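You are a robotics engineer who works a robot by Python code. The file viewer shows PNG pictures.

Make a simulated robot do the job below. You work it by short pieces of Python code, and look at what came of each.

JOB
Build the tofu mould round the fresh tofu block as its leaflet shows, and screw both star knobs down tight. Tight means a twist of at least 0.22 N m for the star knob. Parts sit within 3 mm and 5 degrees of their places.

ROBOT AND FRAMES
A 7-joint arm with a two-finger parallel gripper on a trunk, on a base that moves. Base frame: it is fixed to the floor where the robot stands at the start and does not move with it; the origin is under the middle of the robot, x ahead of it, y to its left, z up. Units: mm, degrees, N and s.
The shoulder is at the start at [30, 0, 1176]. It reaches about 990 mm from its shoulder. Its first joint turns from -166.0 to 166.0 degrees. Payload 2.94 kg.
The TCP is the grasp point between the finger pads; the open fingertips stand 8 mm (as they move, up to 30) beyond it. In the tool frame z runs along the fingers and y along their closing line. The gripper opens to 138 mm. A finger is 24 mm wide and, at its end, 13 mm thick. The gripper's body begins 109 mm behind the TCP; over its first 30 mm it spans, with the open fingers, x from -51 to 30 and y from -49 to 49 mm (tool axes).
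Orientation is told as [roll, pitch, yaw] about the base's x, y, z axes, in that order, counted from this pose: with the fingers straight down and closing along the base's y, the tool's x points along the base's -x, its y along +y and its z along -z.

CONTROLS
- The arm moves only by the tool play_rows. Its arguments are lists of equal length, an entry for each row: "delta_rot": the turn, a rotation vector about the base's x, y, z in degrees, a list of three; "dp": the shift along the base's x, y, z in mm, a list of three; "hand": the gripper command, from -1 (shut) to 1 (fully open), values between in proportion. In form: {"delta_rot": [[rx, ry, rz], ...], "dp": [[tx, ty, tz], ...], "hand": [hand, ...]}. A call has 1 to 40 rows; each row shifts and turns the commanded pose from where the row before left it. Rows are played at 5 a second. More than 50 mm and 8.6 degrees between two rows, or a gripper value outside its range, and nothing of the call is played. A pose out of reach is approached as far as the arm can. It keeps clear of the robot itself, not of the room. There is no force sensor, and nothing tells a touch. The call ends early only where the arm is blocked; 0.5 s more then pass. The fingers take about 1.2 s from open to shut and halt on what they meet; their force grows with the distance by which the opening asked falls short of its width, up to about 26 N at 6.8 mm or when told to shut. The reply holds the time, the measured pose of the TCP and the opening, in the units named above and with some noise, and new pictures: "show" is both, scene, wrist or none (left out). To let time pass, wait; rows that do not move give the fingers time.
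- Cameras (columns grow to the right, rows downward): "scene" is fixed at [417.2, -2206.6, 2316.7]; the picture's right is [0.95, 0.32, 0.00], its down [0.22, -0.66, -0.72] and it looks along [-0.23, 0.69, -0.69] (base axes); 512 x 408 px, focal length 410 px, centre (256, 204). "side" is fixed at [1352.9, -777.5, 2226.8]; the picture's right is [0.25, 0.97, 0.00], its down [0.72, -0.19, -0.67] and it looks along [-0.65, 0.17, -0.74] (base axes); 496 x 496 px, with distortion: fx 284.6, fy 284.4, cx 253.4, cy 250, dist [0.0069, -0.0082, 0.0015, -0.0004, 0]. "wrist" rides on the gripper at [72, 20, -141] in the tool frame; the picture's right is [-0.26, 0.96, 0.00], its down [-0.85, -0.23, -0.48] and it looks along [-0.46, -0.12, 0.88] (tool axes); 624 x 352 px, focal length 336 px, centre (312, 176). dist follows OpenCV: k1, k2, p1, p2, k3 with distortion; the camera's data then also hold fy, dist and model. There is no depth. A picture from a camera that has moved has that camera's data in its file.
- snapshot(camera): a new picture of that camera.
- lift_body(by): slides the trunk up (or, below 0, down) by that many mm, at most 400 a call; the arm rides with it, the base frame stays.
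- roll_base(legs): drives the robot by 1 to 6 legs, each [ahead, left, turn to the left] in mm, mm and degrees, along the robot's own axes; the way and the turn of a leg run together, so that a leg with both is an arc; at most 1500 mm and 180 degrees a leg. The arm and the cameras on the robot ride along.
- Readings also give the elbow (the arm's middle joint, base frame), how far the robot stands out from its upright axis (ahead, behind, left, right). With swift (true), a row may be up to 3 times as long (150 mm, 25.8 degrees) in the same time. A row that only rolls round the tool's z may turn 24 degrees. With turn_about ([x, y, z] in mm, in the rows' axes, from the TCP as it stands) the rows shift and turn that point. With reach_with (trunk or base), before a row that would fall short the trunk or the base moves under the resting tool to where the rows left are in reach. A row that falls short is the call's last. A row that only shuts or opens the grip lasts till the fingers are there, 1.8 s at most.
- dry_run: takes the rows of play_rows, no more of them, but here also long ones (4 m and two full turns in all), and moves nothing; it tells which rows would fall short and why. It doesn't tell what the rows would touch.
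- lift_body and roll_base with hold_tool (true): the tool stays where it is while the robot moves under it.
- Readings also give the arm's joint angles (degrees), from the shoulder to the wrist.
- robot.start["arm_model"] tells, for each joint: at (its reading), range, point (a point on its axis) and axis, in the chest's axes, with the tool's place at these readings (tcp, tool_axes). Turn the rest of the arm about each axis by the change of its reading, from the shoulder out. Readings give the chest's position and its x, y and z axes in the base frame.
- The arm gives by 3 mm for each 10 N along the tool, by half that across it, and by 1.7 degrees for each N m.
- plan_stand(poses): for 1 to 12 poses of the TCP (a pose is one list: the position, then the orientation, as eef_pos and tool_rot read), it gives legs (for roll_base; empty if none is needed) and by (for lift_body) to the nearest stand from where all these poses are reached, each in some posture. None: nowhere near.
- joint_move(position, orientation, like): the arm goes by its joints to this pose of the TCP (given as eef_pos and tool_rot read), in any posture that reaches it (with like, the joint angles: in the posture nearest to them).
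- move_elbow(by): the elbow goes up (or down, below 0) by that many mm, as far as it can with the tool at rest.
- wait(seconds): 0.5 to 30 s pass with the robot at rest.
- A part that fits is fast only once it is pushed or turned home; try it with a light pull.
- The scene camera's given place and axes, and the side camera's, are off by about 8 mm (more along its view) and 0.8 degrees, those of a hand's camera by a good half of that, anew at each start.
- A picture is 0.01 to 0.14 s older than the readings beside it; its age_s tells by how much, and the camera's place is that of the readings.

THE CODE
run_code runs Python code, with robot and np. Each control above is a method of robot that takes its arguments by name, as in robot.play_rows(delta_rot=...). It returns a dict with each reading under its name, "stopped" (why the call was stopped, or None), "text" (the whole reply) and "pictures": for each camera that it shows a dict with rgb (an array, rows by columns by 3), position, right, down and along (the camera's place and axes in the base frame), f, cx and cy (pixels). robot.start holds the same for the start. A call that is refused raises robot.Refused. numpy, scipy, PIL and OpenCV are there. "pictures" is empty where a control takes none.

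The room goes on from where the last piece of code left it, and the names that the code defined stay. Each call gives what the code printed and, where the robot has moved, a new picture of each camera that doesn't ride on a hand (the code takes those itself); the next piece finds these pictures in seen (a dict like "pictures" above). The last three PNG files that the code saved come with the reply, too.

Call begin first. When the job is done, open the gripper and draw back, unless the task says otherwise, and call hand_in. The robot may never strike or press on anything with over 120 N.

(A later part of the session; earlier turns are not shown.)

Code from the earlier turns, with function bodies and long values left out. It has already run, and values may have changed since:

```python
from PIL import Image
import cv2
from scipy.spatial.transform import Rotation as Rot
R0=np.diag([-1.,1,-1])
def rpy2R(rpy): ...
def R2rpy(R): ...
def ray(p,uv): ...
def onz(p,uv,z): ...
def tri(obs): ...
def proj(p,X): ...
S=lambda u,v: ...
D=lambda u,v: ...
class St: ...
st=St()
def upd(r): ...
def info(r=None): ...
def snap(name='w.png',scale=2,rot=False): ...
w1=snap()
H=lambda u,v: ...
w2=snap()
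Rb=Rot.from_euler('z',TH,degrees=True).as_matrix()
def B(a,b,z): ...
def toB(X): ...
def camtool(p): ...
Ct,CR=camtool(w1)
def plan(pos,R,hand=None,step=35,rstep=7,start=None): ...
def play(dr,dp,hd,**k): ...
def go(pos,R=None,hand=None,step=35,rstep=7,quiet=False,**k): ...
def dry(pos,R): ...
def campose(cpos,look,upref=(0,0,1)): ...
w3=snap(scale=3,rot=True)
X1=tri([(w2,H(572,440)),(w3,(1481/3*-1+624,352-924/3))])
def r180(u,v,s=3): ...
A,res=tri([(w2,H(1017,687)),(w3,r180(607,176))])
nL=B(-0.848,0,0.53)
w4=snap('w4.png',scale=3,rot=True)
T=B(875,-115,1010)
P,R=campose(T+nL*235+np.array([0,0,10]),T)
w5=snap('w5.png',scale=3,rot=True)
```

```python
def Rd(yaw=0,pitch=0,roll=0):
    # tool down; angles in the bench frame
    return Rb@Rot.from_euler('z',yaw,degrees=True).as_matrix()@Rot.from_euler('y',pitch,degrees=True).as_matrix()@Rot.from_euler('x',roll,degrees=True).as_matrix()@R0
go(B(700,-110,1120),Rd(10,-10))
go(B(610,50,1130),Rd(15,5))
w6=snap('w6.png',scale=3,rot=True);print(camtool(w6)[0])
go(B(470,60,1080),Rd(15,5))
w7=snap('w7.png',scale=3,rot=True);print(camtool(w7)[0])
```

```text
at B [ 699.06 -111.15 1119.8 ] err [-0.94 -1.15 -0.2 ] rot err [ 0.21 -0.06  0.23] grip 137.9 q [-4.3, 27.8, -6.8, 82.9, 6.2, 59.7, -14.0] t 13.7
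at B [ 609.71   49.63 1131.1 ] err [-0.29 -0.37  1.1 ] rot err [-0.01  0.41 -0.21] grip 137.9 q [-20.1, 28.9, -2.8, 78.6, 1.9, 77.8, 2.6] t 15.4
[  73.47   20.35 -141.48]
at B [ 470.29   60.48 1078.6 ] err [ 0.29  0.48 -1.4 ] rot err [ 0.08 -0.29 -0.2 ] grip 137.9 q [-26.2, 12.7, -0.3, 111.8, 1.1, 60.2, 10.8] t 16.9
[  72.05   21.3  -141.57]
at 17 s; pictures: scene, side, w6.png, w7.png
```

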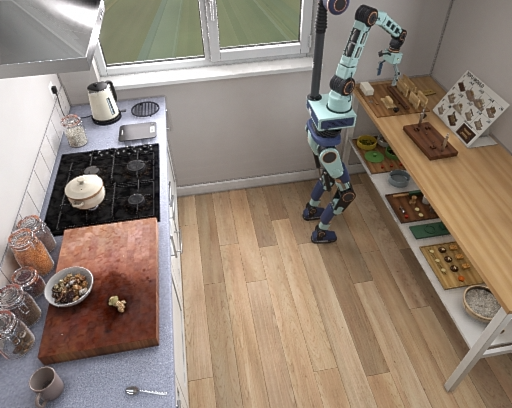

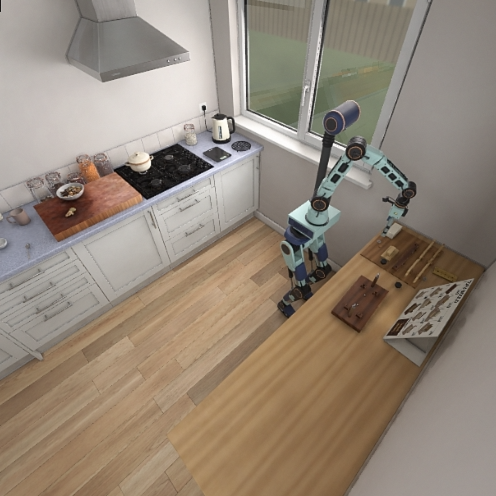

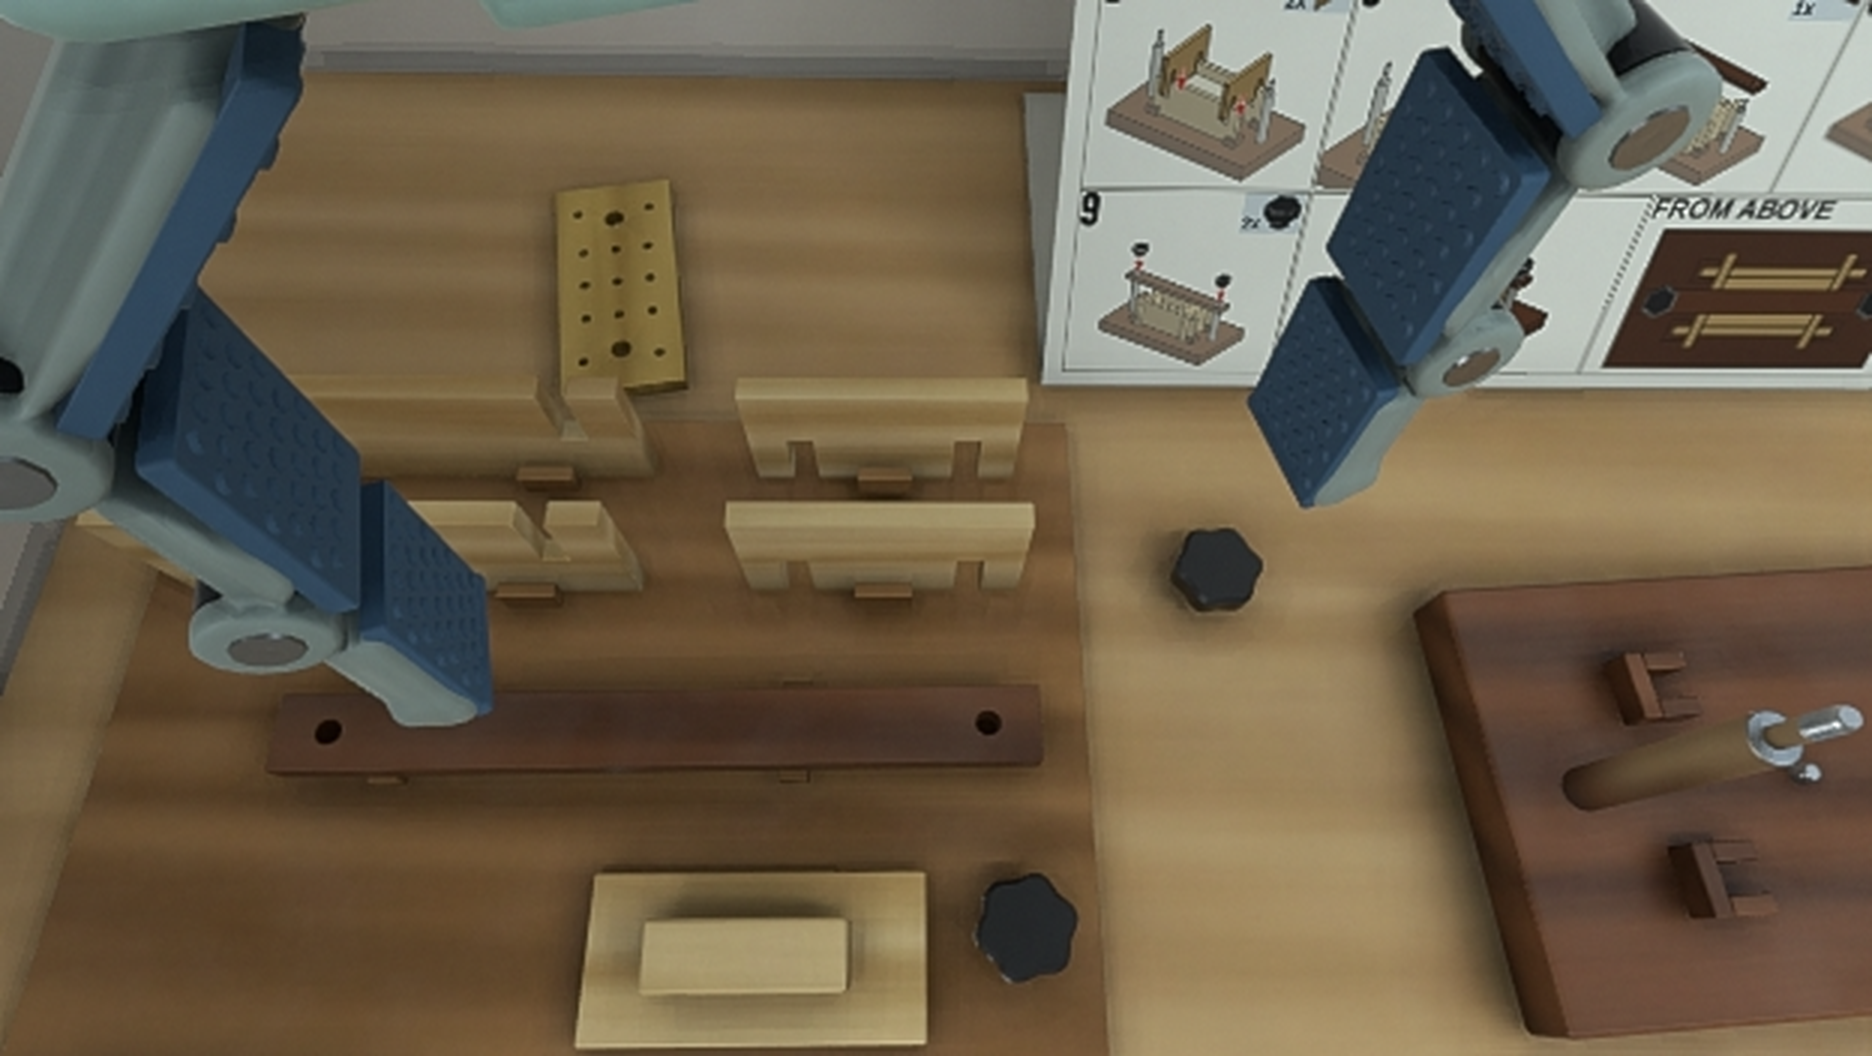

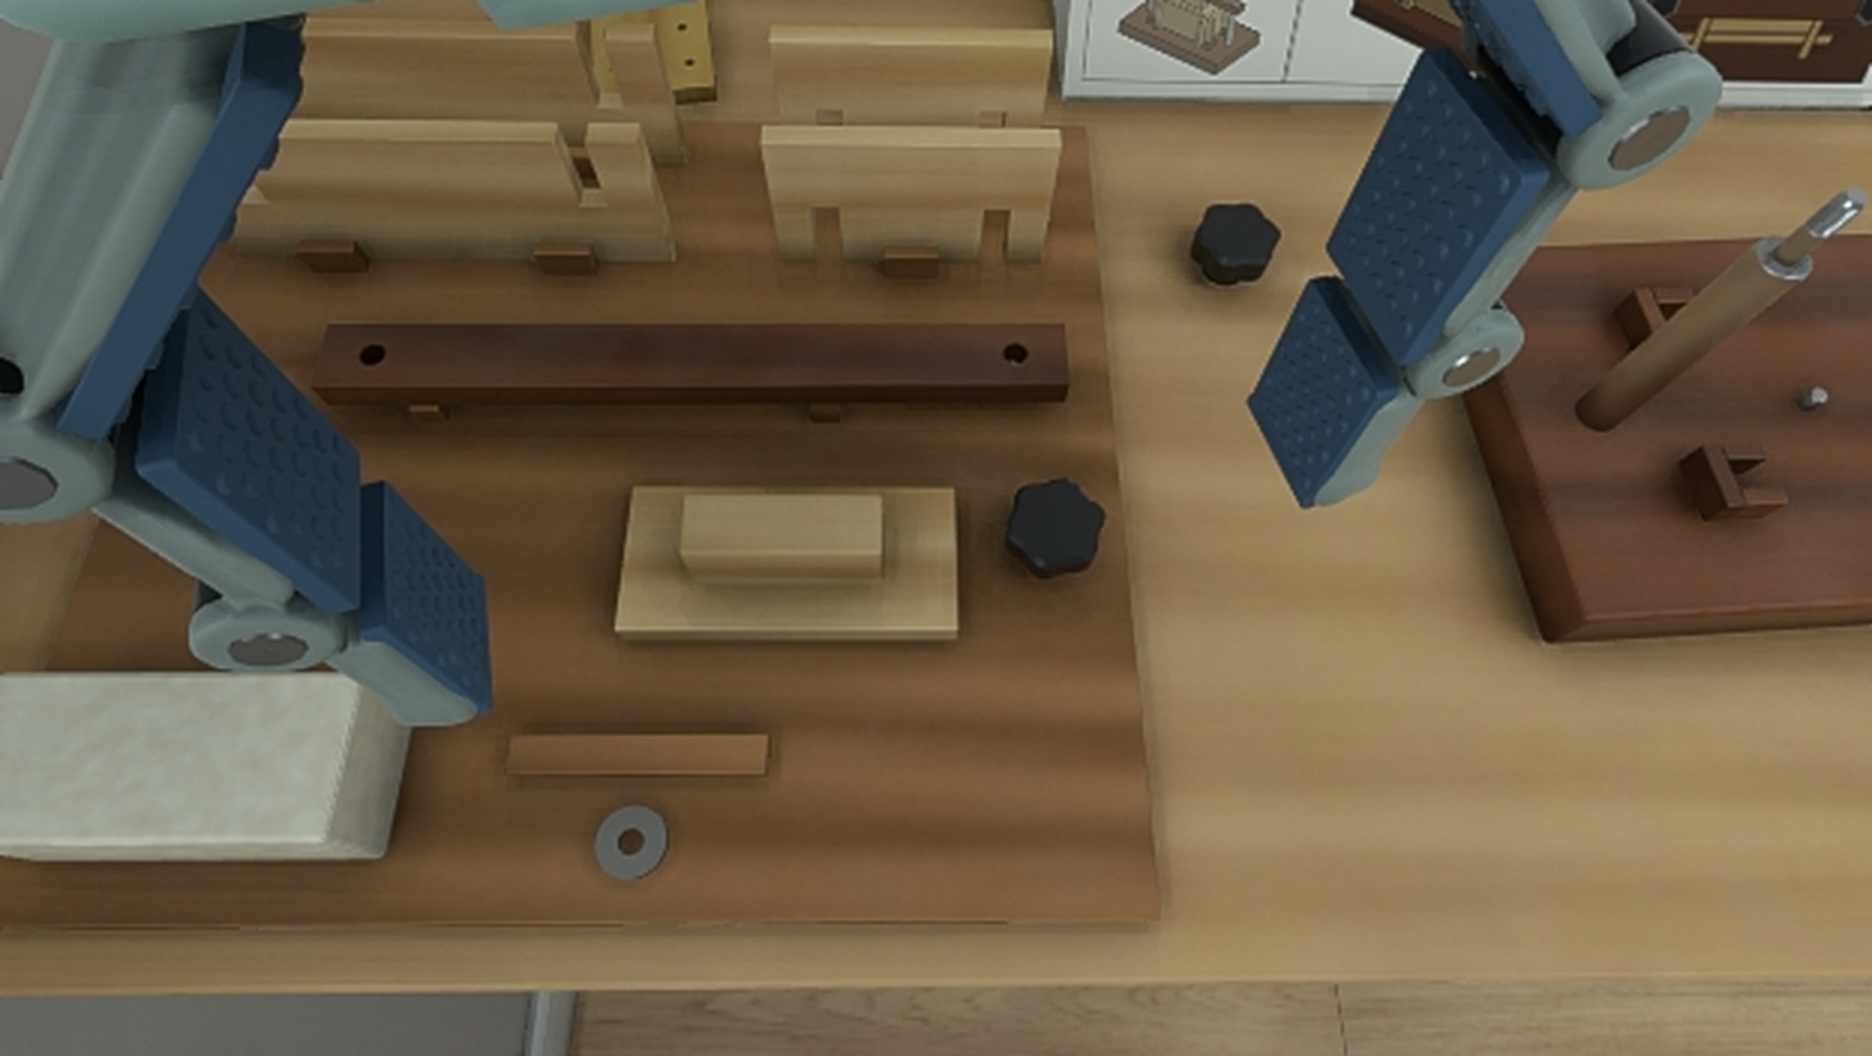

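```python
print('pegs',toB(onz(w2,H(567,263),893)),toB(onz(w2,H(664,232),893)))
go(B(500,-150,1090),Rd(15,0))
cal=[]
C0=np.array([615,-330.])
for yaw,z,pit,rol in [(15,1070,0,0),(-40,1060,0,0),(-90,1080,0,0),(-150,1070,0,0),(-70,1060,15,0),(15,1060,25,0),(60,1070,0,0),(110,1060,0,0),(105,1080,15,0),(15,1120,10,10)]:
    R=Rd(yaw,pit,rol)
    al=toB(R@CR[:,2]);cz=z-toB(R@Ct)[2]*-1
    c=np.array([*C0,885.])-al*(885-cz)/al[2]
    P=B(*c)-R@Ct
    t=dry(P,R)
    if 'every row' not in t: print(yaw,t);continue
    go(P,R,rstep=8)
    upd(robot.wait(seconds=0.5))
    p=snap(None);p['q']=st.last['joint angles'];cal.append(p);print(camtool(p)[0])
def sheet(ps,name,cols=3,s=1):
    rows=(len(ps)+cols-1)//cols
    im=Image.new('RGB',(624*cols*s,352*rows*s))
    for i,p in enumerate(ps): im.paste(Image.fromarray(p['rgb']).resize((624*s,352*s)).rotate(180),(624*s*(i%cols),352*s*(i//cols)))
    im.save(name)
sheet(cal,'cal.png')
```

```text
pegs [ 618.03 -372.29  893.  ] [ 612.97 -293.23  893.  ]
at B [ 500.66 -148.55 1089.7 ] err [ 0.66  1.45 -0.3 ] rot err [-0.08  0.29  0.2 ] grip 137.9 q [-6.3, 7.4, -11.9, 116.8, 1.8, 56.3, -21.2] t 18.8
at B [ 514.89 -329.54 1069.7 ] err [ 1.12 -0.72 -0.3 ] rot err [ 0.15 -0.17  0.1 ] grip 137.9 q [9.5, 18.7, -22.6, 106.3, 8.7, 56.6, -50.5] t 20.6
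[  72.76   21.69 -142.55]
at B [ 560.96 -251.38 1061.7 ] err [-0.03 -0.55  1.7 ] rot err [ 0.19  0.23 -0.4 ] grip 137.9 q [-6.7, 22.6, -29.1, 103.9, 12.9, 57.0, 13.0] t 22.9
[  74.58   22.27 -140.3 ]
at B [ 643.42 -225.97 1079.9 ] err [-0.31  1.34 -0.1 ] rot err [-0.3  0.1 -0. ] grip 137.9 q [-13.4, 34.3, -36.8, 85.7, 21.1, 67.1, 63.5] t 25.2
[  74.02   18.4  -141.43]
at B [ 714.77 -304.96 1069.3 ] err [ 1.69 -0.03 -0.7 ] rot err [ 0.3   0.29 -0.1 ] grip 137.9 q [-3.6, 52.8, -45.8, 59.6, 35.5, 80.4, 115.2] t 27.7
[  71.66   18.59 -142.09]
at B [ 624.32 -284.56 1060.5 ] err [ 0.71 -0.09  0.5 ] rot err [0.06 0.12 0.03] grip 137.9 q [6.8, 40.6, -27.6, 76.9, 27.7, 79.8, 31.7] t 30.9
[  74.83   18.66 -141.18]
at B [ 598.69 -309.34 1061.3 ] err [-1.95  0.55  1.3 ] rot err [-0.18 -0.05  0.08] grip 137.9 q [6.0, 45.9, -17.2, 67.1, -1.9, 89.0, -34.8] t 34.1
[  71.26   20.7  -143.39]
at B [ 543.84 -400.47 1069.7 ] err [ 1.24  0.28 -0.3 ] rot err [0.05 0.09 0.1 ] grip 137.9 q [29.4, 26.5, -5.9, 92.8, 3.0, 61.0, -95.9] t 36.4
[  72.26   21.22 -142.7 ]
at B [ 620.96 -425.73 1060.1 ] err [-1.22 -0.16  0.1 ] rot err [-0.02 -0.22  0.3 ] grip 137.9 q [34.9, 39.2, 5.4, 73.1, -3.7, 67.7, -139.2] t 38.7
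[  71.42   19.6  -142.51]
at B [ 601.89 -378.45 1078.5 ] err [ 0.74  1.11 -1.5 ] rot err [-0.12 -0.33  0.08] grip 137.9 q [22.4, 25.1, -0.4, 94.8, -15.1, 51.4, -118.9] t 40.0
[  72.05   20.45 -142.54]
at B [ 544.15 -355.14 1121.6 ] err [-0.88  0.17  1.6 ] rot err [ 0.15 -0.17 -0.02] grip 137.9 q [18.9, 31.6, -16.2, 78.4, 8.0, 85.1, -49.3] t 43.3
[  72.68   20.47 -140.88]
at 44 s; pictures: scene, side, cal.png
```

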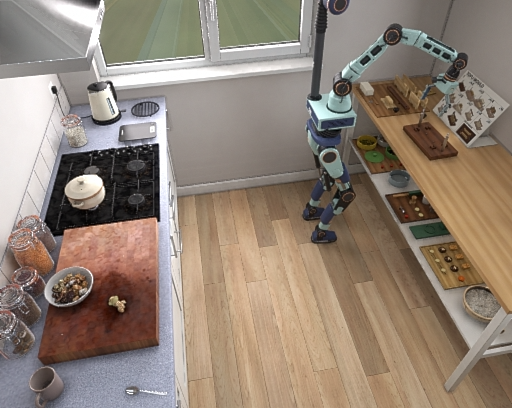

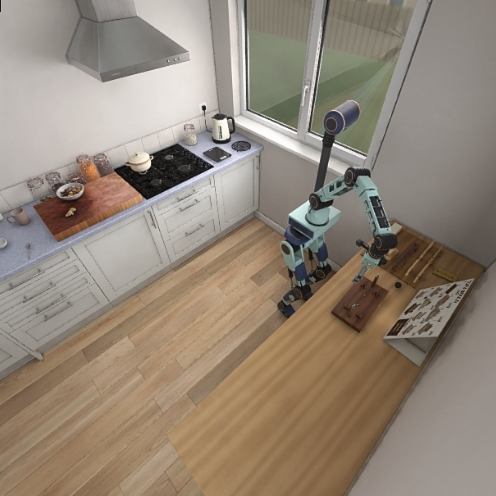

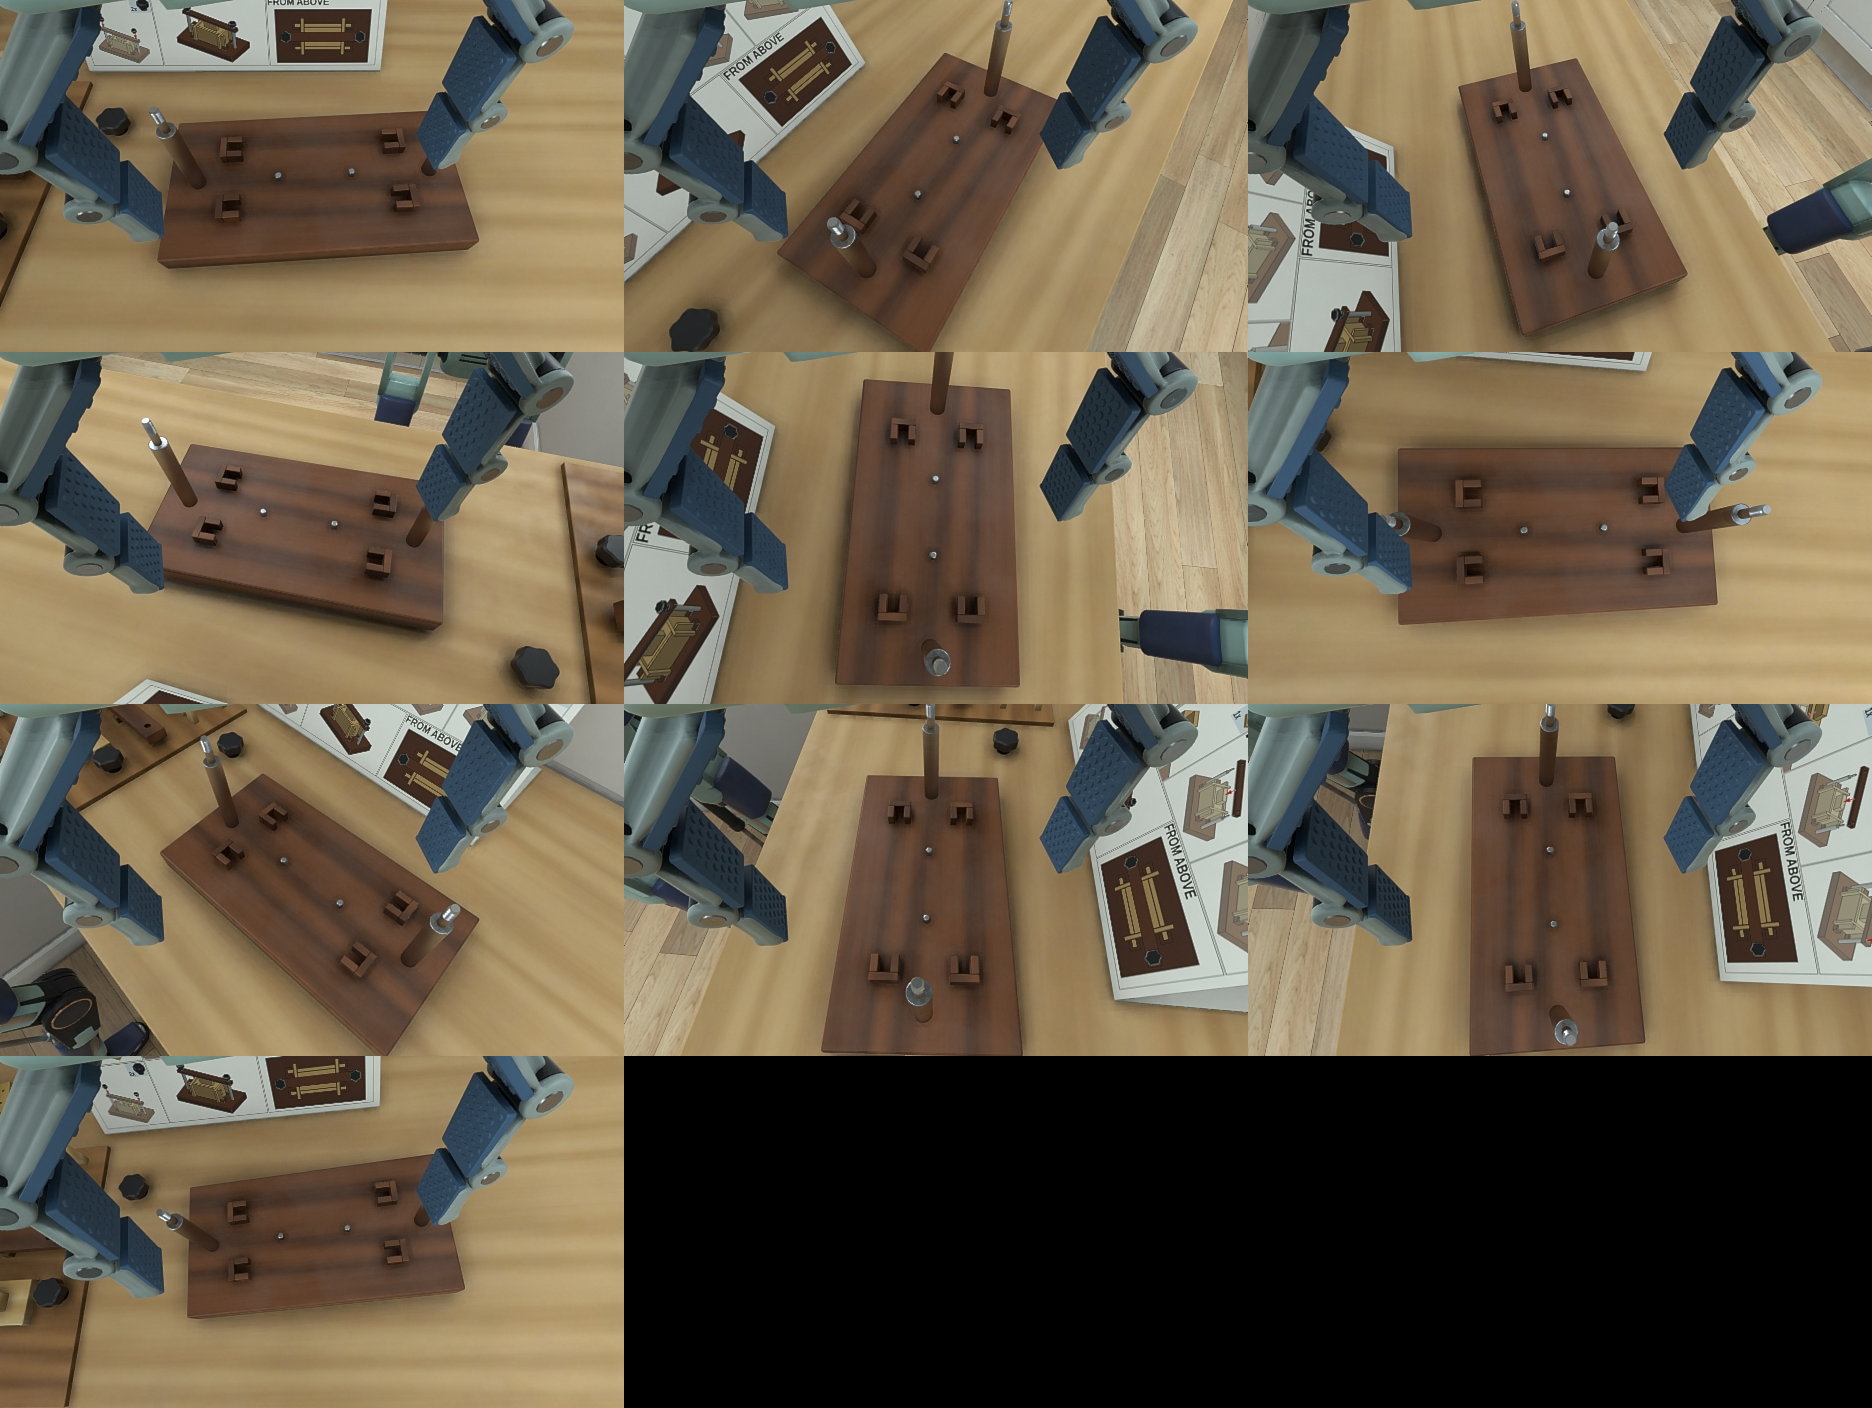

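```python
from scipy.optimize import least_squares
from scipy import ndimage as ndi
# rough sheet coordinates (rotated pictures): peg L (b larger), peg R
pg=[((278,175),(351,171)),((917,194),(956,139)),((1567,192),(1545,135)),((334,523),(263,511)),((933,554),(935,479)),((1524,530),(1604,527)),((283,860),(339,903)),((928,850),(926,917)),((1549,849),(1553,924)),((280,1236),(347,1228))]
def unsheet(i,uv): return np.array([624-(uv[0]-624*(i%3)),352-(uv[1]-352*(i//3))],float)
def pegc(p,uv,r=7):
    u,v=int(uv[0]),int(uv[1]);c=p['rgb'][v-r:v+r+1,u-r:u+r+1].astype(float)
    w=np.clip(c[...,2]-0.58*c[...,0]-8,0,25)
    yy,xx=np.mgrid[-r:r+1,-r:r+1]
    return np.array([u+.5+(w*xx).sum()/w.sum(),v+.5+(w*yy).sum()/w.sum()])
PG=np.array([[pegc(p,unsheet(i,uv)) for uv in pg[i]] for i,p in enumerate(cal)])
for k in range(2):
    X,res=tri([(p,PG[i,k]) for i,p in enumerate(cal)]);print(toB(X),res)
def crop(p,uv,r=20,s=8,marks=(),rot=True):
    u,v=int(round(uv[0])),int(round(uv[1]))
    im=Image.fromarray(p['rgb']).crop((u-r,v-r,u+r,v+r)).resize((2*r*s,2*r*s),Image.BICUBIC)
    a=np.array(im)
    for m in marks: cv2.drawMarker(a,(int((m[0]-u+r)*s),int((m[1]-v+r)*s)),(0,255,0),cv2.MARKER_CROSS,9,1)
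    return a[::-1,::-1] if rot else a
def tile(ims,cols,name):
    h=max(i.shape[0] for i in ims);w=max(i.shape[1] for i in ims);rows=(len(ims)+cols-1)//cols
    a=np.zeros((rows*h,cols*w,3),np.uint8)
    for i,m in enumerate(ims): a[i//cols*h:i//cols*h+m.shape[0],i%cols*w:i%cols*w+m.shape[1]]=m
    Image.fromarray(a).save(name)
tile([crop(p,PG[i,k],10,12,[PG[i,k]]) for k in range(2) for i,p in enumerate(cal)],5,'c.png')
```

```text
[ 609.29 -296.61  899.16] [5.05 6.33 6.29 9.01 6.45 5.41 5.7  7.44 7.69 4.31]
[ 614.19 -374.72  899.26] [4.96 6.3  5.86 9.48 6.14 5.15 5.21 7.63 7.74 3.74]
at 44 s; pictures: c.png
```

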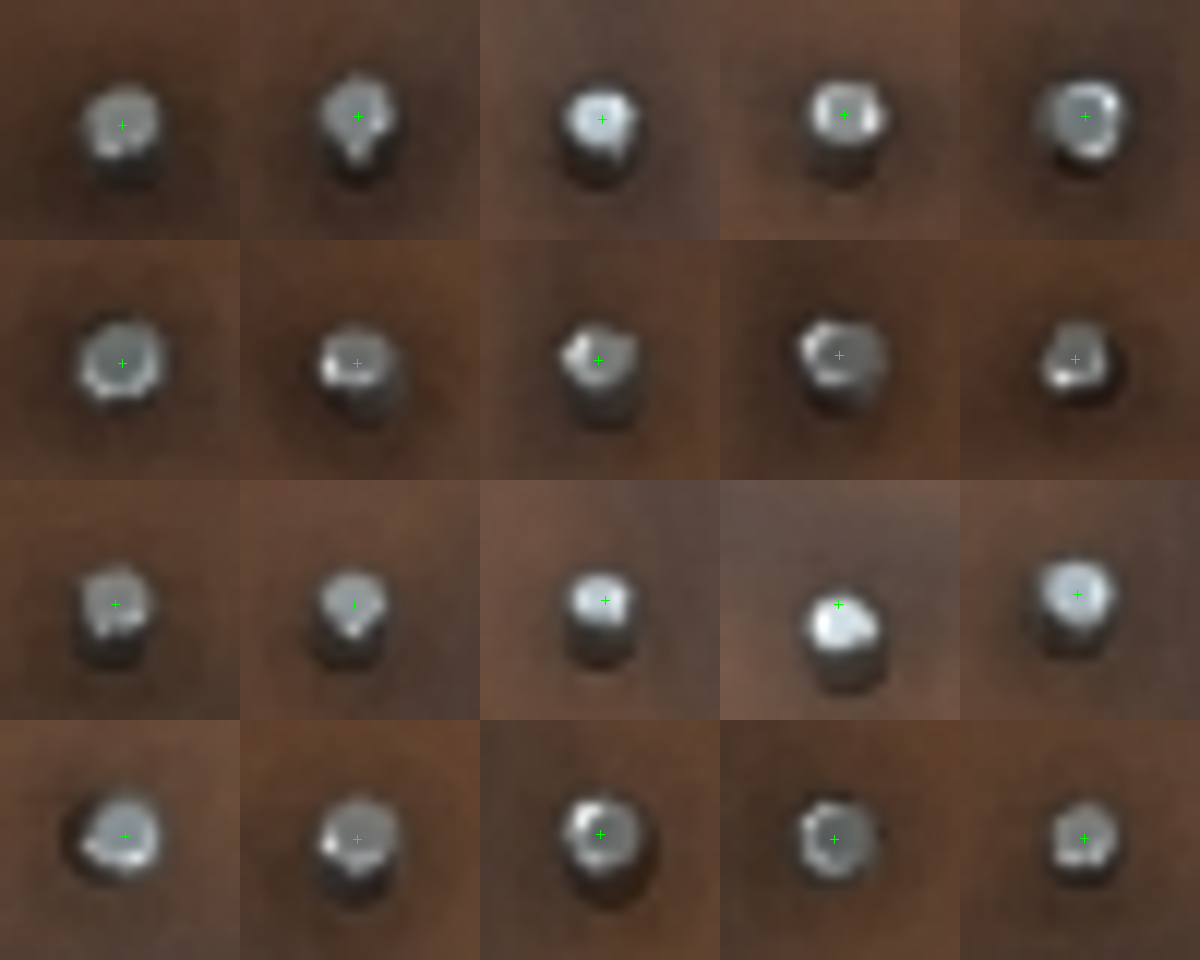

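```python
def pegc(p,uv,r=7):
    u,v=int(uv[0]),int(uv[1]);c=p['rgb'][v-r:v+r+1,u-r:u+r+1].astype(float)
    bl=c[...,2];bg=np.median(bl)
    w=np.clip(bl-bg-12,0,35)
    yy,xx=np.mgrid[-r:r+1,-r:r+1]
    return np.array([u+.5+(w*xx).sum()/w.sum(),v+.5+(w*yy).sum()/w.sum()])
PG=np.array([[pegc(p,unsheet(i,uv)) for uv in pg[i]] for i,p in enumerate(cal)])
def Rc_of(p):
    M=np.stack([p['right'],p['down'],p['along']],1);U,_,Vt=np.linalg.svd(M);return U@Vt
allp=[w1,w2,w3,w4,w5,w6,w7]+cal
Ct=np.mean([camtool(p)[0] for p in allp],0);CR=Rot.from_matrix([p['tR'].T@Rc_of(p) for p in allp]).mean().as_matrix();print(Ct,CR)
print([np.round(Rot.from_matrix(CR.T@p['tR'].T@Rc_of(p)).as_rotvec(degrees=True),2) for p in allp])
def campos(p,x,src):
    if src=='cam': o,Rc=np.array(p['position']),Rc_of(p)
    else: o,Rc=p['tpos']+p['tR']@Ct,p['tR']@CR
    return o+Rc@x[:3],Rc@Rot.from_rotvec(x[3:6],degrees=True).as_matrix()
def pj(o,Rc,X,f=336.2):
    Y=(np.asarray(X)-o)@Rc;return np.stack([312+f*Y[...,0]/Y[...,2],176+f*Y[...,1]/Y[...,2]],-1)
for src in ('cam','tcp'):
    def fun(x):
        return np.concatenate([(pj(*campos(p,x,src),x[6:].reshape(-1,3))-PG[i]).ravel() for i,p in enumerate(cal)]+[x[:3]/5*.5,x[3:6]/.5*.5])
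    s=least_squares(fun,np.r_[np.zeros(6),B(609,-296,899),B(614,-374,899)])
    print(src,s.x[:6],toB(s.x[6:].reshape(-1,3)),np.sqrt(np.mean(s.fun[:-6]**2)));print(s.fun[:-6].reshape(-1,4))
```

```text
[  72.78   20.32 -141.87] [[-0.26 -0.85 -0.46]
 [ 0.97 -0.23 -0.12]
 [ 0.   -0.48  0.88]]
[array([ 0.07,  0.09, -0.03]), array([-0.05, -0.11,  0.  ]), array([-0.06, -0.04, -0.08]), array([-0.11, -0.02,  0.02]), array([-0.15,  0.09,  0.1 ]), array([0.05, 0.13, 0.08]), array([ 0.1 , -0.03, -0.04]), array([ 0.02, -0.01, -0.01]), array([ 0.01,  0.11, -0.02]), array([-0.08, -0.05, -0.04]), array([ 0.02, -0.14,  0.04]), array([-0.07, -0.03, -0.01]), array([0.13, 0.03, 0.02]), array([ 0.  ,  0.04, -0.04]), array([ 0.05, -0.03,  0.05]), array([ 0.08,  0.01, -0.11]), array([-0.02, -0.06,  0.05])]
cam [-6.11 -3.17 -2.88 -0.31 -0.1  -0.04] [[ 608.94 -298.22  896.63]
 [ 613.98 -377.76  896.5 ]] 0.5989990524897755
[[-0.42 -0.84 -0.54 -0.84]
 [-1.01  0.7  -1.02  0.92]
 [ 1.11 -0.72  0.89 -0.53]
 [-0.23 -0.21 -0.15 -0.32]
 [ 0.63 -0.13  0.76 -0.03]
 [-0.38 -0.7  -0.23 -0.44]
 [-0.05 -0.33  0.08 -0.8 ]
 [ 0.31  0.86  0.13  0.86]
 [-0.07  0.79 -0.12  0.79]
 [ 0.08  0.46  0.27  0.51]]
tcp [-6.59 -2.29 -2.97 -0.31 -0.12 -0.09] [[ 609.66 -299.92  898.33]
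 [ 614.68 -379.02  898.35]] 0.5394694702688838
[[-0.07 -0.39 -0.17 -0.36]
 [ 1.3  -0.61  1.31 -0.47]
 [ 0.44  0.04  0.21  0.08]
 [-0.11  0.68 -0.25  0.67]
 [-0.62 -0.31 -0.46 -0.23]
 [-0.51  0.41 -0.44  0.55]
 [ 0.27 -0.3   0.33 -0.74]
 [-0.15  0.75 -0.27  0.81]
 [ 0.2  -0.7   0.05 -0.79]
 [-0.75  0.52 -0.32  0.47]]
at 44 s; pictures: none, as the robot has not moved
```

```python
def campos(p,x,w=0.5,wr=None):
    wr=w if wr is None else wr
    o1,R1=np.array(p['position']),Rc_of(p)
    o2,R2=p['tpos']+p['tR']@Ct,p['tR']@CR
    o=o1*w+o2*(1-w);Rc=R2@Rot.from_rotvec(Rot.from_matrix(R2.T@R1).as_rotvec()*wr).as_matrix()
    return o+Rc@x[:3],Rc@Rot.from_rotvec(x[3:6],degrees=True).as_matrix()
for w,wr in [(0,0),(.25,.25),(.5,.5),(.75,.75),(1,1),(.5,0),(.5,1),(0,1),(1,0)]:
    def fun(x):
        return np.concatenate([(pj(*campos(p,x,w,wr),x[6:].reshape(-1,3))-PG[i]).ravel() for i,p in enumerate(cal)]+[x[:3]/5*.3,x[3:6]/.5*.3])
    s=least_squares(fun,np.r_[np.zeros(6),B(609,-296,899),B(614,-374,899)])
    print(w,wr,s.x[:6],toB(s.x[6:].reshape(-1,3)).ravel(),np.sqrt(np.mean(s.fun[:-6]**2)))
for p in allp: print(toB(p['tpos']),toB(np.array(p['position'])-p['tpos']-p['tR']@Ct))
```

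```text
0 0 [-7.28 -3.17 -7.58 -0.46 -0.03 -0.26] [ 609.49 -299.56  898.67  614.84 -379.64  898.71] 0.5290584743322754
0.25 0.25 [-7.09 -3.35 -3.96 -0.46 -0.03 -0.24] [ 609.38 -299.43  898.16  614.66 -378.84  898.15] 0.399415910394679
0.5 0.5 [-6.94 -3.57 -2.69 -0.46 -0.02 -0.21] [ 609.22 -299.11  897.7   614.48 -378.36  897.65] 0.3603485558919403
0.75 0.75 [-6.84 -3.84 -3.88 -0.46 -0.01 -0.19] [ 609.03 -298.58  897.3   614.29 -378.21  897.22] 0.44033751471077925
1 1 [-6.78 -4.15 -7.42 -0.47 -0.01 -0.16] [ 608.81 -297.86  896.97  614.09 -378.38  896.86] 0.5898992875212691
0.5 0 [-5.68 -4.54 -2.9  -0.58 -0.23 -0.16] [ 609.29 -299.02  897.32  614.41 -378.44  897.31] 0.3802035443541793
0.5 1 [-8.23 -2.65 -3.86 -0.34  0.19 -0.27] [ 609.13 -299.07  898.12  614.54 -378.46  898.04] 0.4096495684951192
0 1 [-9.8  -1.25 -8.29 -0.22  0.38 -0.37] [ 609.34 -299.62  899.45  614.96 -379.63  899.43] 0.5400546071601942
1 0 [-4.2  -6.03 -6.29 -0.71 -0.42 -0.04] [ 608.98 -297.82  896.16  613.96 -378.33  896.13] 0.561627726118984
[ 289.   -370.11 1247.3 ] [-1.2  -1.62  0.17]
[ 518.99 -301.52 1248.4 ] [ 0.39  1.2  -1.9 ]
[ 716.42 -235.56 1084.5 ] [-0.02 -0.35 -0.72]
[ 838.1  -329.99 1089.1 ] [-0.45  1.14  0.93]
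[ 807.43 -113.25 1053.8 ] [-0.76  0.03  0.82]
[ 609.71   49.63 1131.1 ] [-0.72 -0.16 -0.32]
[ 470.29   60.48 1078.6 ] [ 0.42  1.12 -0.35]
[ 514.81 -329.27 1069.7 ] [-0.34  1.33  0.69]
[ 560.68 -251.68 1061.8 ] [-0.12  2.66 -1.55]
[ 643.6  -225.84 1079.9 ] [-1.92  1.23 -0.45]
[ 714.69 -304.69 1068.9 ] [-1.84  0.94  0.23]
[ 624.4  -284.83 1060.5 ] [-2.3   1.47 -0.13]
[ 598.84 -309.08 1061.  ] [1.85 0.89 0.75]
[ 543.65 -400.59 1069.7 ] [-0.51  0.9   0.84]
[ 621.   -425.86 1059.9 ] [0.21 1.52 0.64]
[ 601.71 -378.35 1079.  ] [-0.35  0.81  0.47]
[ 544.27 -355.55 1121.3 ] [-0.15  0.29 -0.95]
at 44 s; pictures: none, as the robot has not moved
```

```python
HE=np.array([-6.94,-3.57,-2.69,-0.46,-0.02,-0.21])
def cam(p): 
    if 'fix' in p: return p['fix']
    return campos(p,HE)
def PJ(p,Xb): return pj(*cam(p),np.asarray(Xb,float)@Rb.T)
def RAY(p,uv):
    o,Rc=cam(p);d=Rc@np.array([(uv[0]-312)/336.2,(uv[1]-176)/336.2,1]);return toB(o),toB(d/np.linalg.norm(d))
def ONZ(p,uv,z):
    o,d=RAY(p,uv);return o+d*(z-o[2])/d[2]
def TRI(obs):
    A=np.zeros((3,3));b=np.zeros(3);rs=[]
    for p,uv in obs:
        o,d=RAY(p,uv);M=np.eye(3)-np.outer(d,d);A+=M;b+=M@o;rs.append((o,M))
    X=np.linalg.solve(A,b)
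    return X,np.array([np.linalg.norm(M@(X-o)) for o,M in rs])
crn={'FL':{0:(180,124),1:(778,253),2:(1522,334),3:(441,623),4:(835,684),5:(1399,449),6:(263,774),7:(997,778),8:(1614,757),9:(191,1188)},
'FR':{1:(945,53),2:(1459,87),4:(864,380),6:(479,919),8:(1645,1042)},
'NL':{0:(158,261),2:(1687,273),4:(1019,686),5:(1399,624),6:(161,852),7:(868,776),8:(1473,758),9:(188,1318)},
'NR':{0:(478,240),2:(1577,59),3:(189,444),4:(1010,390),5:(1717,604),7:(822,1051),9:(465,1289)}}
for k,d in crn.items(): print(k,*TRI([(cal[i],unsheet(i,uv)) for i,uv in d.items()]))
# finger mask for the open gripper
stack=np.array([p['rgb'] for p in allp]).astype(float)
med=np.median(stack,0)
fm=np.zeros((1056,1872),np.uint8)
for poly in [[(0,0),(310,0),(305,95),(205,280),(365,455),(365,480),(390,478),(490,572),(497,715),(440,730),(395,728),(325,665),(270,680),(185,655),(190,585),(90,515),(0,530)],[(470,0),(700,0),(500,35)],[(1445,0),(1640,0),(1730,70),(1715,130),(1590,195),(1500,300),(1530,335),(1490,390),(1425,400),(1375,490),(1305,512),(1243,402),(1310,275),(1335,275),(1322,245),(1420,45),(1460,42)]]:
    cv2.fillPoly(fm,[np.array(poly)],255)
fmask=cv2.dilate(cv2.resize(fm[::-1,::-1],(624,352),interpolation=cv2.INTER_AREA),np.ones((5,5),np.uint8))>0
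```

```text
FL [ 684.39 -176.37  889.34] [0.37 0.77 0.41 1.03 0.73 0.99 0.27 0.55 0.58 0.13]
FR [ 705.1  -489.71  889.81] [0.28 0.49 0.04 0.56 0.17]
NL [ 518.94 -187.59  890.19] [0.55 1.21 0.26 1.56 1.4  1.75 0.76 1.55]
NR [ 539.62 -501.76  888.98] [2.19 1.49 2.66 0.65 0.75 0.7  0.92]
at 44 s; pictures: none, as the robot has not moved
```

```python
def Rz(d): return Rot.from_euler('z',d,degrees=True).as_matrix()
def edge_search(p,uv,nrm,rng=3.0,mask=None,sign=None):
    if 'sm' not in p: p['sm']=cv2.GaussianBlur(p['rgb'].astype(np.float32),(0,0),0.6)
    t=np.arange(-rng-1,rng+1.01,0.25)
    tg=np.stack([-nrm[:,1],nrm[:,0]],1)
    prof=0
    for k in (-1.5,0,1.5):
        q=uv[:,None,:]+t[None,:,None]*nrm[:,None,:]+k*tg[:,None,:]
        prof=prof+cv2.remap(p['sm'],(q[...,0]-.5).astype(np.float32),(q[...,1]-.5).astype(np.float32),cv2.INTER_CUBIC)/3
    g=prof[:,4:]-prof[:,:-4];tt=t[2:-2]
    G=np.linalg.norm(g,axis=2) if sign is None else np.clip(sign*g.sum(2)/1.73,0,None)
    i=G[:,2:-2].argmax(1)+2;ar=np.arange(len(uv))
    a,b,c=G[ar,i-2],G[ar,i],G[ar,i+2]
    off=tt[i]+0.5*np.clip(0.5*(a-c)/np.minimum(a-2*b+c,-1e-6),-1,1)
    ok=(b>4)&(np.abs(off)<rng-.1)&(uv[:,0]>5)&(uv[:,0]<619)&(uv[:,1]>5)&(uv[:,1]<347)
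    if mask is not None: ok&=~mask[np.clip(uv[:,1].astype(int),0,351),np.clip(uv[:,0].astype(int),0,623)]
    return uv+off[:,None]*nrm,ok,b
def board_pts(m,o):
    # silhouette edges of the board as seen from o (bench frame)
    a,b,yaw,W,L,zt,zb=m;Rm=Rz(yaw);ol=(o-np.array([a,b,0]))@Rm
    out=[]
    for ax,sg in ((0,1),(0,-1),(1,1),(1,-1)):
        h=(W/2,L/2);z=zb if ol[ax]*sg>h[ax] else zt
        s=np.linspace(-.92,.92,30 if ax==0 else 16)*h[1-ax]
        P=np.zeros((len(s),3));P[:,ax]=sg*h[ax];P[:,1-ax]=s;P[:,2]=z
        d=np.zeros(3);d[1-ax]=1
        out.append((P@Rm.T+[a,b,0],np.tile(Rm@d,(len(s),1))))
    return np.concatenate([x[0] for x in out]),np.concatenate([x[1] for x in out])
m=np.array([612,-338.9,3.77,166,314,889.5,861]);pgs=np.array([609.2,-299.1,897.7,614.5,-378.4,897.7])
dP=np.zeros((len(cal),6))
def cami(i,he,dP):
    o,Rc=campos(cal[i],he);tp=cal[i]['tpos'];Q=Rot.from_rotvec(dP[i,3:],degrees=True).as_matrix()
    return tp+Q@(o-tp)+dP[i,:3],Q@Rc
for it in range(3):
    obs=[]
    for i,p in enumerate(cal):
        o,Rc=cami(i,HE,dP);P,d=board_pts(m,toB(o));uv=pj(o,Rc,P@Rb.T);t=pj(o,Rc,(P+d)@Rb.T)-uv;t/=np.linalg.norm(t,axis=1)[:,None];n=np.stack([-t[:,1],t[:,0]],1)
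        e,ok,_=edge_search(p,uv,n,3 if it==0 else 2,fmask);obs.append((e,n,ok,toB(o)))
    def fun(x):
        he=x[:6];mm=x[6:13];pp=x[13:19].reshape(2,3);d=x[19:].reshape(-1,6);r=[]
        for i,(e,n,ok,ob) in enumerate(obs):
            o,Rc=cami(i,he,d);P,_=board_pts(mm,ob)
            r.append((((pj(o,Rc,P@Rb.T)-e)*n).sum(1))[ok]/0.6);r.append((pj(o,Rc,pp@Rb.T)-PG[i]).ravel()/0.2)
        return np.concatenate(r+[he[:3]/6,he[3:]/.5,d[:,:3].ravel()/.5,d[:,3:].ravel()/.06])
    s=least_squares(fun,np.r_[HE,m,pgs,dP.ravel()],loss='soft_l1')
    HE=s.x[:6];m=s.x[6:13];pgs=s.x[13:19];dP=s.x[19:].reshape(-1,6)
    print(HE,m,pgs,np.median(np.abs(s.fun))*.6)
print(dP)
print(np.sqrt(np.diag(np.linalg.inv(s.jac.T@s.jac)))[:19])
```

```text
[-5.91 -2.88 -2.56 -0.37 -0.18  0.06] [ 611.45 -338.76    3.5   167.35  315.78  890.02  865.88] [ 609.22 -299.21  898.18  614.04 -378.27  898.26] 0.17105516923182565
[-5.68 -3.02 -2.52 -0.4  -0.21  0.13] [ 611.46 -338.74    3.42  167.25  315.69  890.14  865.51] [ 609.27 -299.22  898.23  613.98 -378.27  898.28] 0.16955120995346631
[-5.67 -3.02 -2.51 -0.4  -0.21  0.14] [ 611.46 -338.73    3.41  167.25  315.69  890.13  865.52] [ 609.27 -299.21  898.23  613.98 -378.27  898.27] 0.17570452991237964
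[[-0.18 -0.44 -0.12 -0.02  0.04  0.01]
 [-0.04 -0.16  0.02 -0.06  0.    0.01]
 [ 0.13  2.75  2.75  0.03  0.   -0.09]
 [ 0.09  0.06  0.3  -0.02  0.12  0.04]
 [ 0.13  0.01  1.    0.06  0.03 -0.05]
 [-0.04 -0.77 -0.79 -0.04  0.01  0.04]
 [-0.02 -0.06 -0.89  0.01  0.06 -0.01]
 [-0.69  0.36  0.38  0.03  0.05  0.01]
 [-0.06 -0.15 -0.08  0.01  0.03 -0.03]
 [ 0.63  0.3  -1.12  0.   -0.01  0.03]]
[0.85 0.71 5.58 0.08 0.13 0.27 0.24 0.26 0.3  2.52 4.73 1.42 1.53 0.29 0.52 1.41 0.35 0.75 1.41]
at 44 s; pictures: none, as the robot has not moved
```

```python
def shot(name=None,wait=0.5,scale=3):
    if wait: upd(robot.wait(seconds=wait))
    p=snap(name,scale=scale,rot=True);p['q']=st.last['joint angles'];p['g']=st.last['grip_width'];return p
go(B(611,-360,1080),Rd(93.4))
near=[]
for b,z in [(-360,1000),(-370,950),(-310,950)]:
    go(B(611,b,z),Rd(93.4));near.append(shot())
go(B(611,-339,1080),Rd(93.4))
go(B(611,-339,1080),Rd(3.4),rstep=8);near.append(shot())
go(B(611,-339,1080),Rd(-86.6),rstep=8)
for b,z in [(-310,1000),(-305,950),(-365,950)]:
    go(B(611,b,z),Rd(-86.6));near.append(shot())
go(B(611,-339,1080),Rd(-86.6))
sheet([near[i] for i in (1,2)],'n1.png',1,3);sheet([near[i] for i in (5,6)],'n2.png',1,3)
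```

```text
at B [ 609.7  -360.03 1080.5 ] err [-1.3  -0.03  0.5 ] rot err [-0.31  0.08 -0.1 ] grip 137.9 q [27.0, 31.5, 1.2, 82.9, -1.0, 65.5, -118.4] t 46.6
at B [ 613.85 -359.35  998.9 ] err [ 2.85  0.65 -1.1 ] rot err [ 0.39  0.22 -0.3 ] grip 137.9 q [27.5, 37.5, 1.7, 87.1, -0.9, 55.7, -118.4] t 47.7
at B [ 608.72 -370.46  950.1 ] err [-2.28 -0.46  0.1 ] rot err [-0.11  0.09 -0.2 ] grip 137.9 q [28.4, 41.8, 1.6, 88.5, -1.6, 49.8, -119.0] t 49.0
at B [ 611.92 -309.81  950.4 ] err [0.92 0.19 0.4 ] rot err [-0.3  -0.02 -0.4 ] grip 137.9 q [21.7, 38.7, 0.5, 94.4, -0.8, 46.8, -113.4] t 50.3
at B [ 610.84 -339.4  1080.6 ] err [-0.16 -0.4   0.6 ] rot err [-0.18 -0.41  0.1 ] grip 137.9 q [25.3, 29.8, 1.4, 85.7, -0.7, 64.1, -117.1] t 52.1
at B [ 610.19 -339.95 1079.3 ] err [-0.81 -0.95 -0.7 ] rot err [ 0.02 -0.3  -0.1 ] grip 137.9 q [11.8, 31.1, -18.0, 85.3, 10.3, 65.0, -34.7] t 54.9
at B [ 611.98 -337.97 1081.8 ] err [0.98 1.03 1.8 ] rot err [-0.2  -0.01 -0.  ] grip 137.9 q [-0.1, 34.4, -36.0, 85.0, 20.9, 67.3, 47.9] t 58.2
at B [ 610.56 -310.2   998.4 ] err [-0.44 -0.2  -1.6 ] rot err [ 0.31 -0.08  0.1 ] grip 137.9 q [-2.6, 38.9, -34.4, 92.8, 25.6, 56.4, 46.5] t 59.2
at B [ 611.07 -303.51  950.7 ] err [0.07 1.49 0.7 ] rot err [-0.21  0.19 -0.  ] grip 137.9 q [-2.1, 42.8, -32.3, 94.8, 27.7, 50.7, 45.7] t 60.5
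at B [ 610.61 -367.05  948.9 ] err [-0.39 -2.05 -1.1 ] rot err [ 0.39  0.12 -0.4 ] grip 137.9 q [5.9, 46.0, -31.5, 88.5, 28.2, 53.8, 40.7] t 61.8
at B [ 610.97 -337.52 1080.9 ] err [-0.03  1.48  0.9 ] rot err [ 0.01 -0.1   0.2 ] grip 137.9 q [0.0, 34.2, -35.9, 85.2, 21.1, 67.4, 47.5] t 63.5
at 63 s; pictures: scene, side
```

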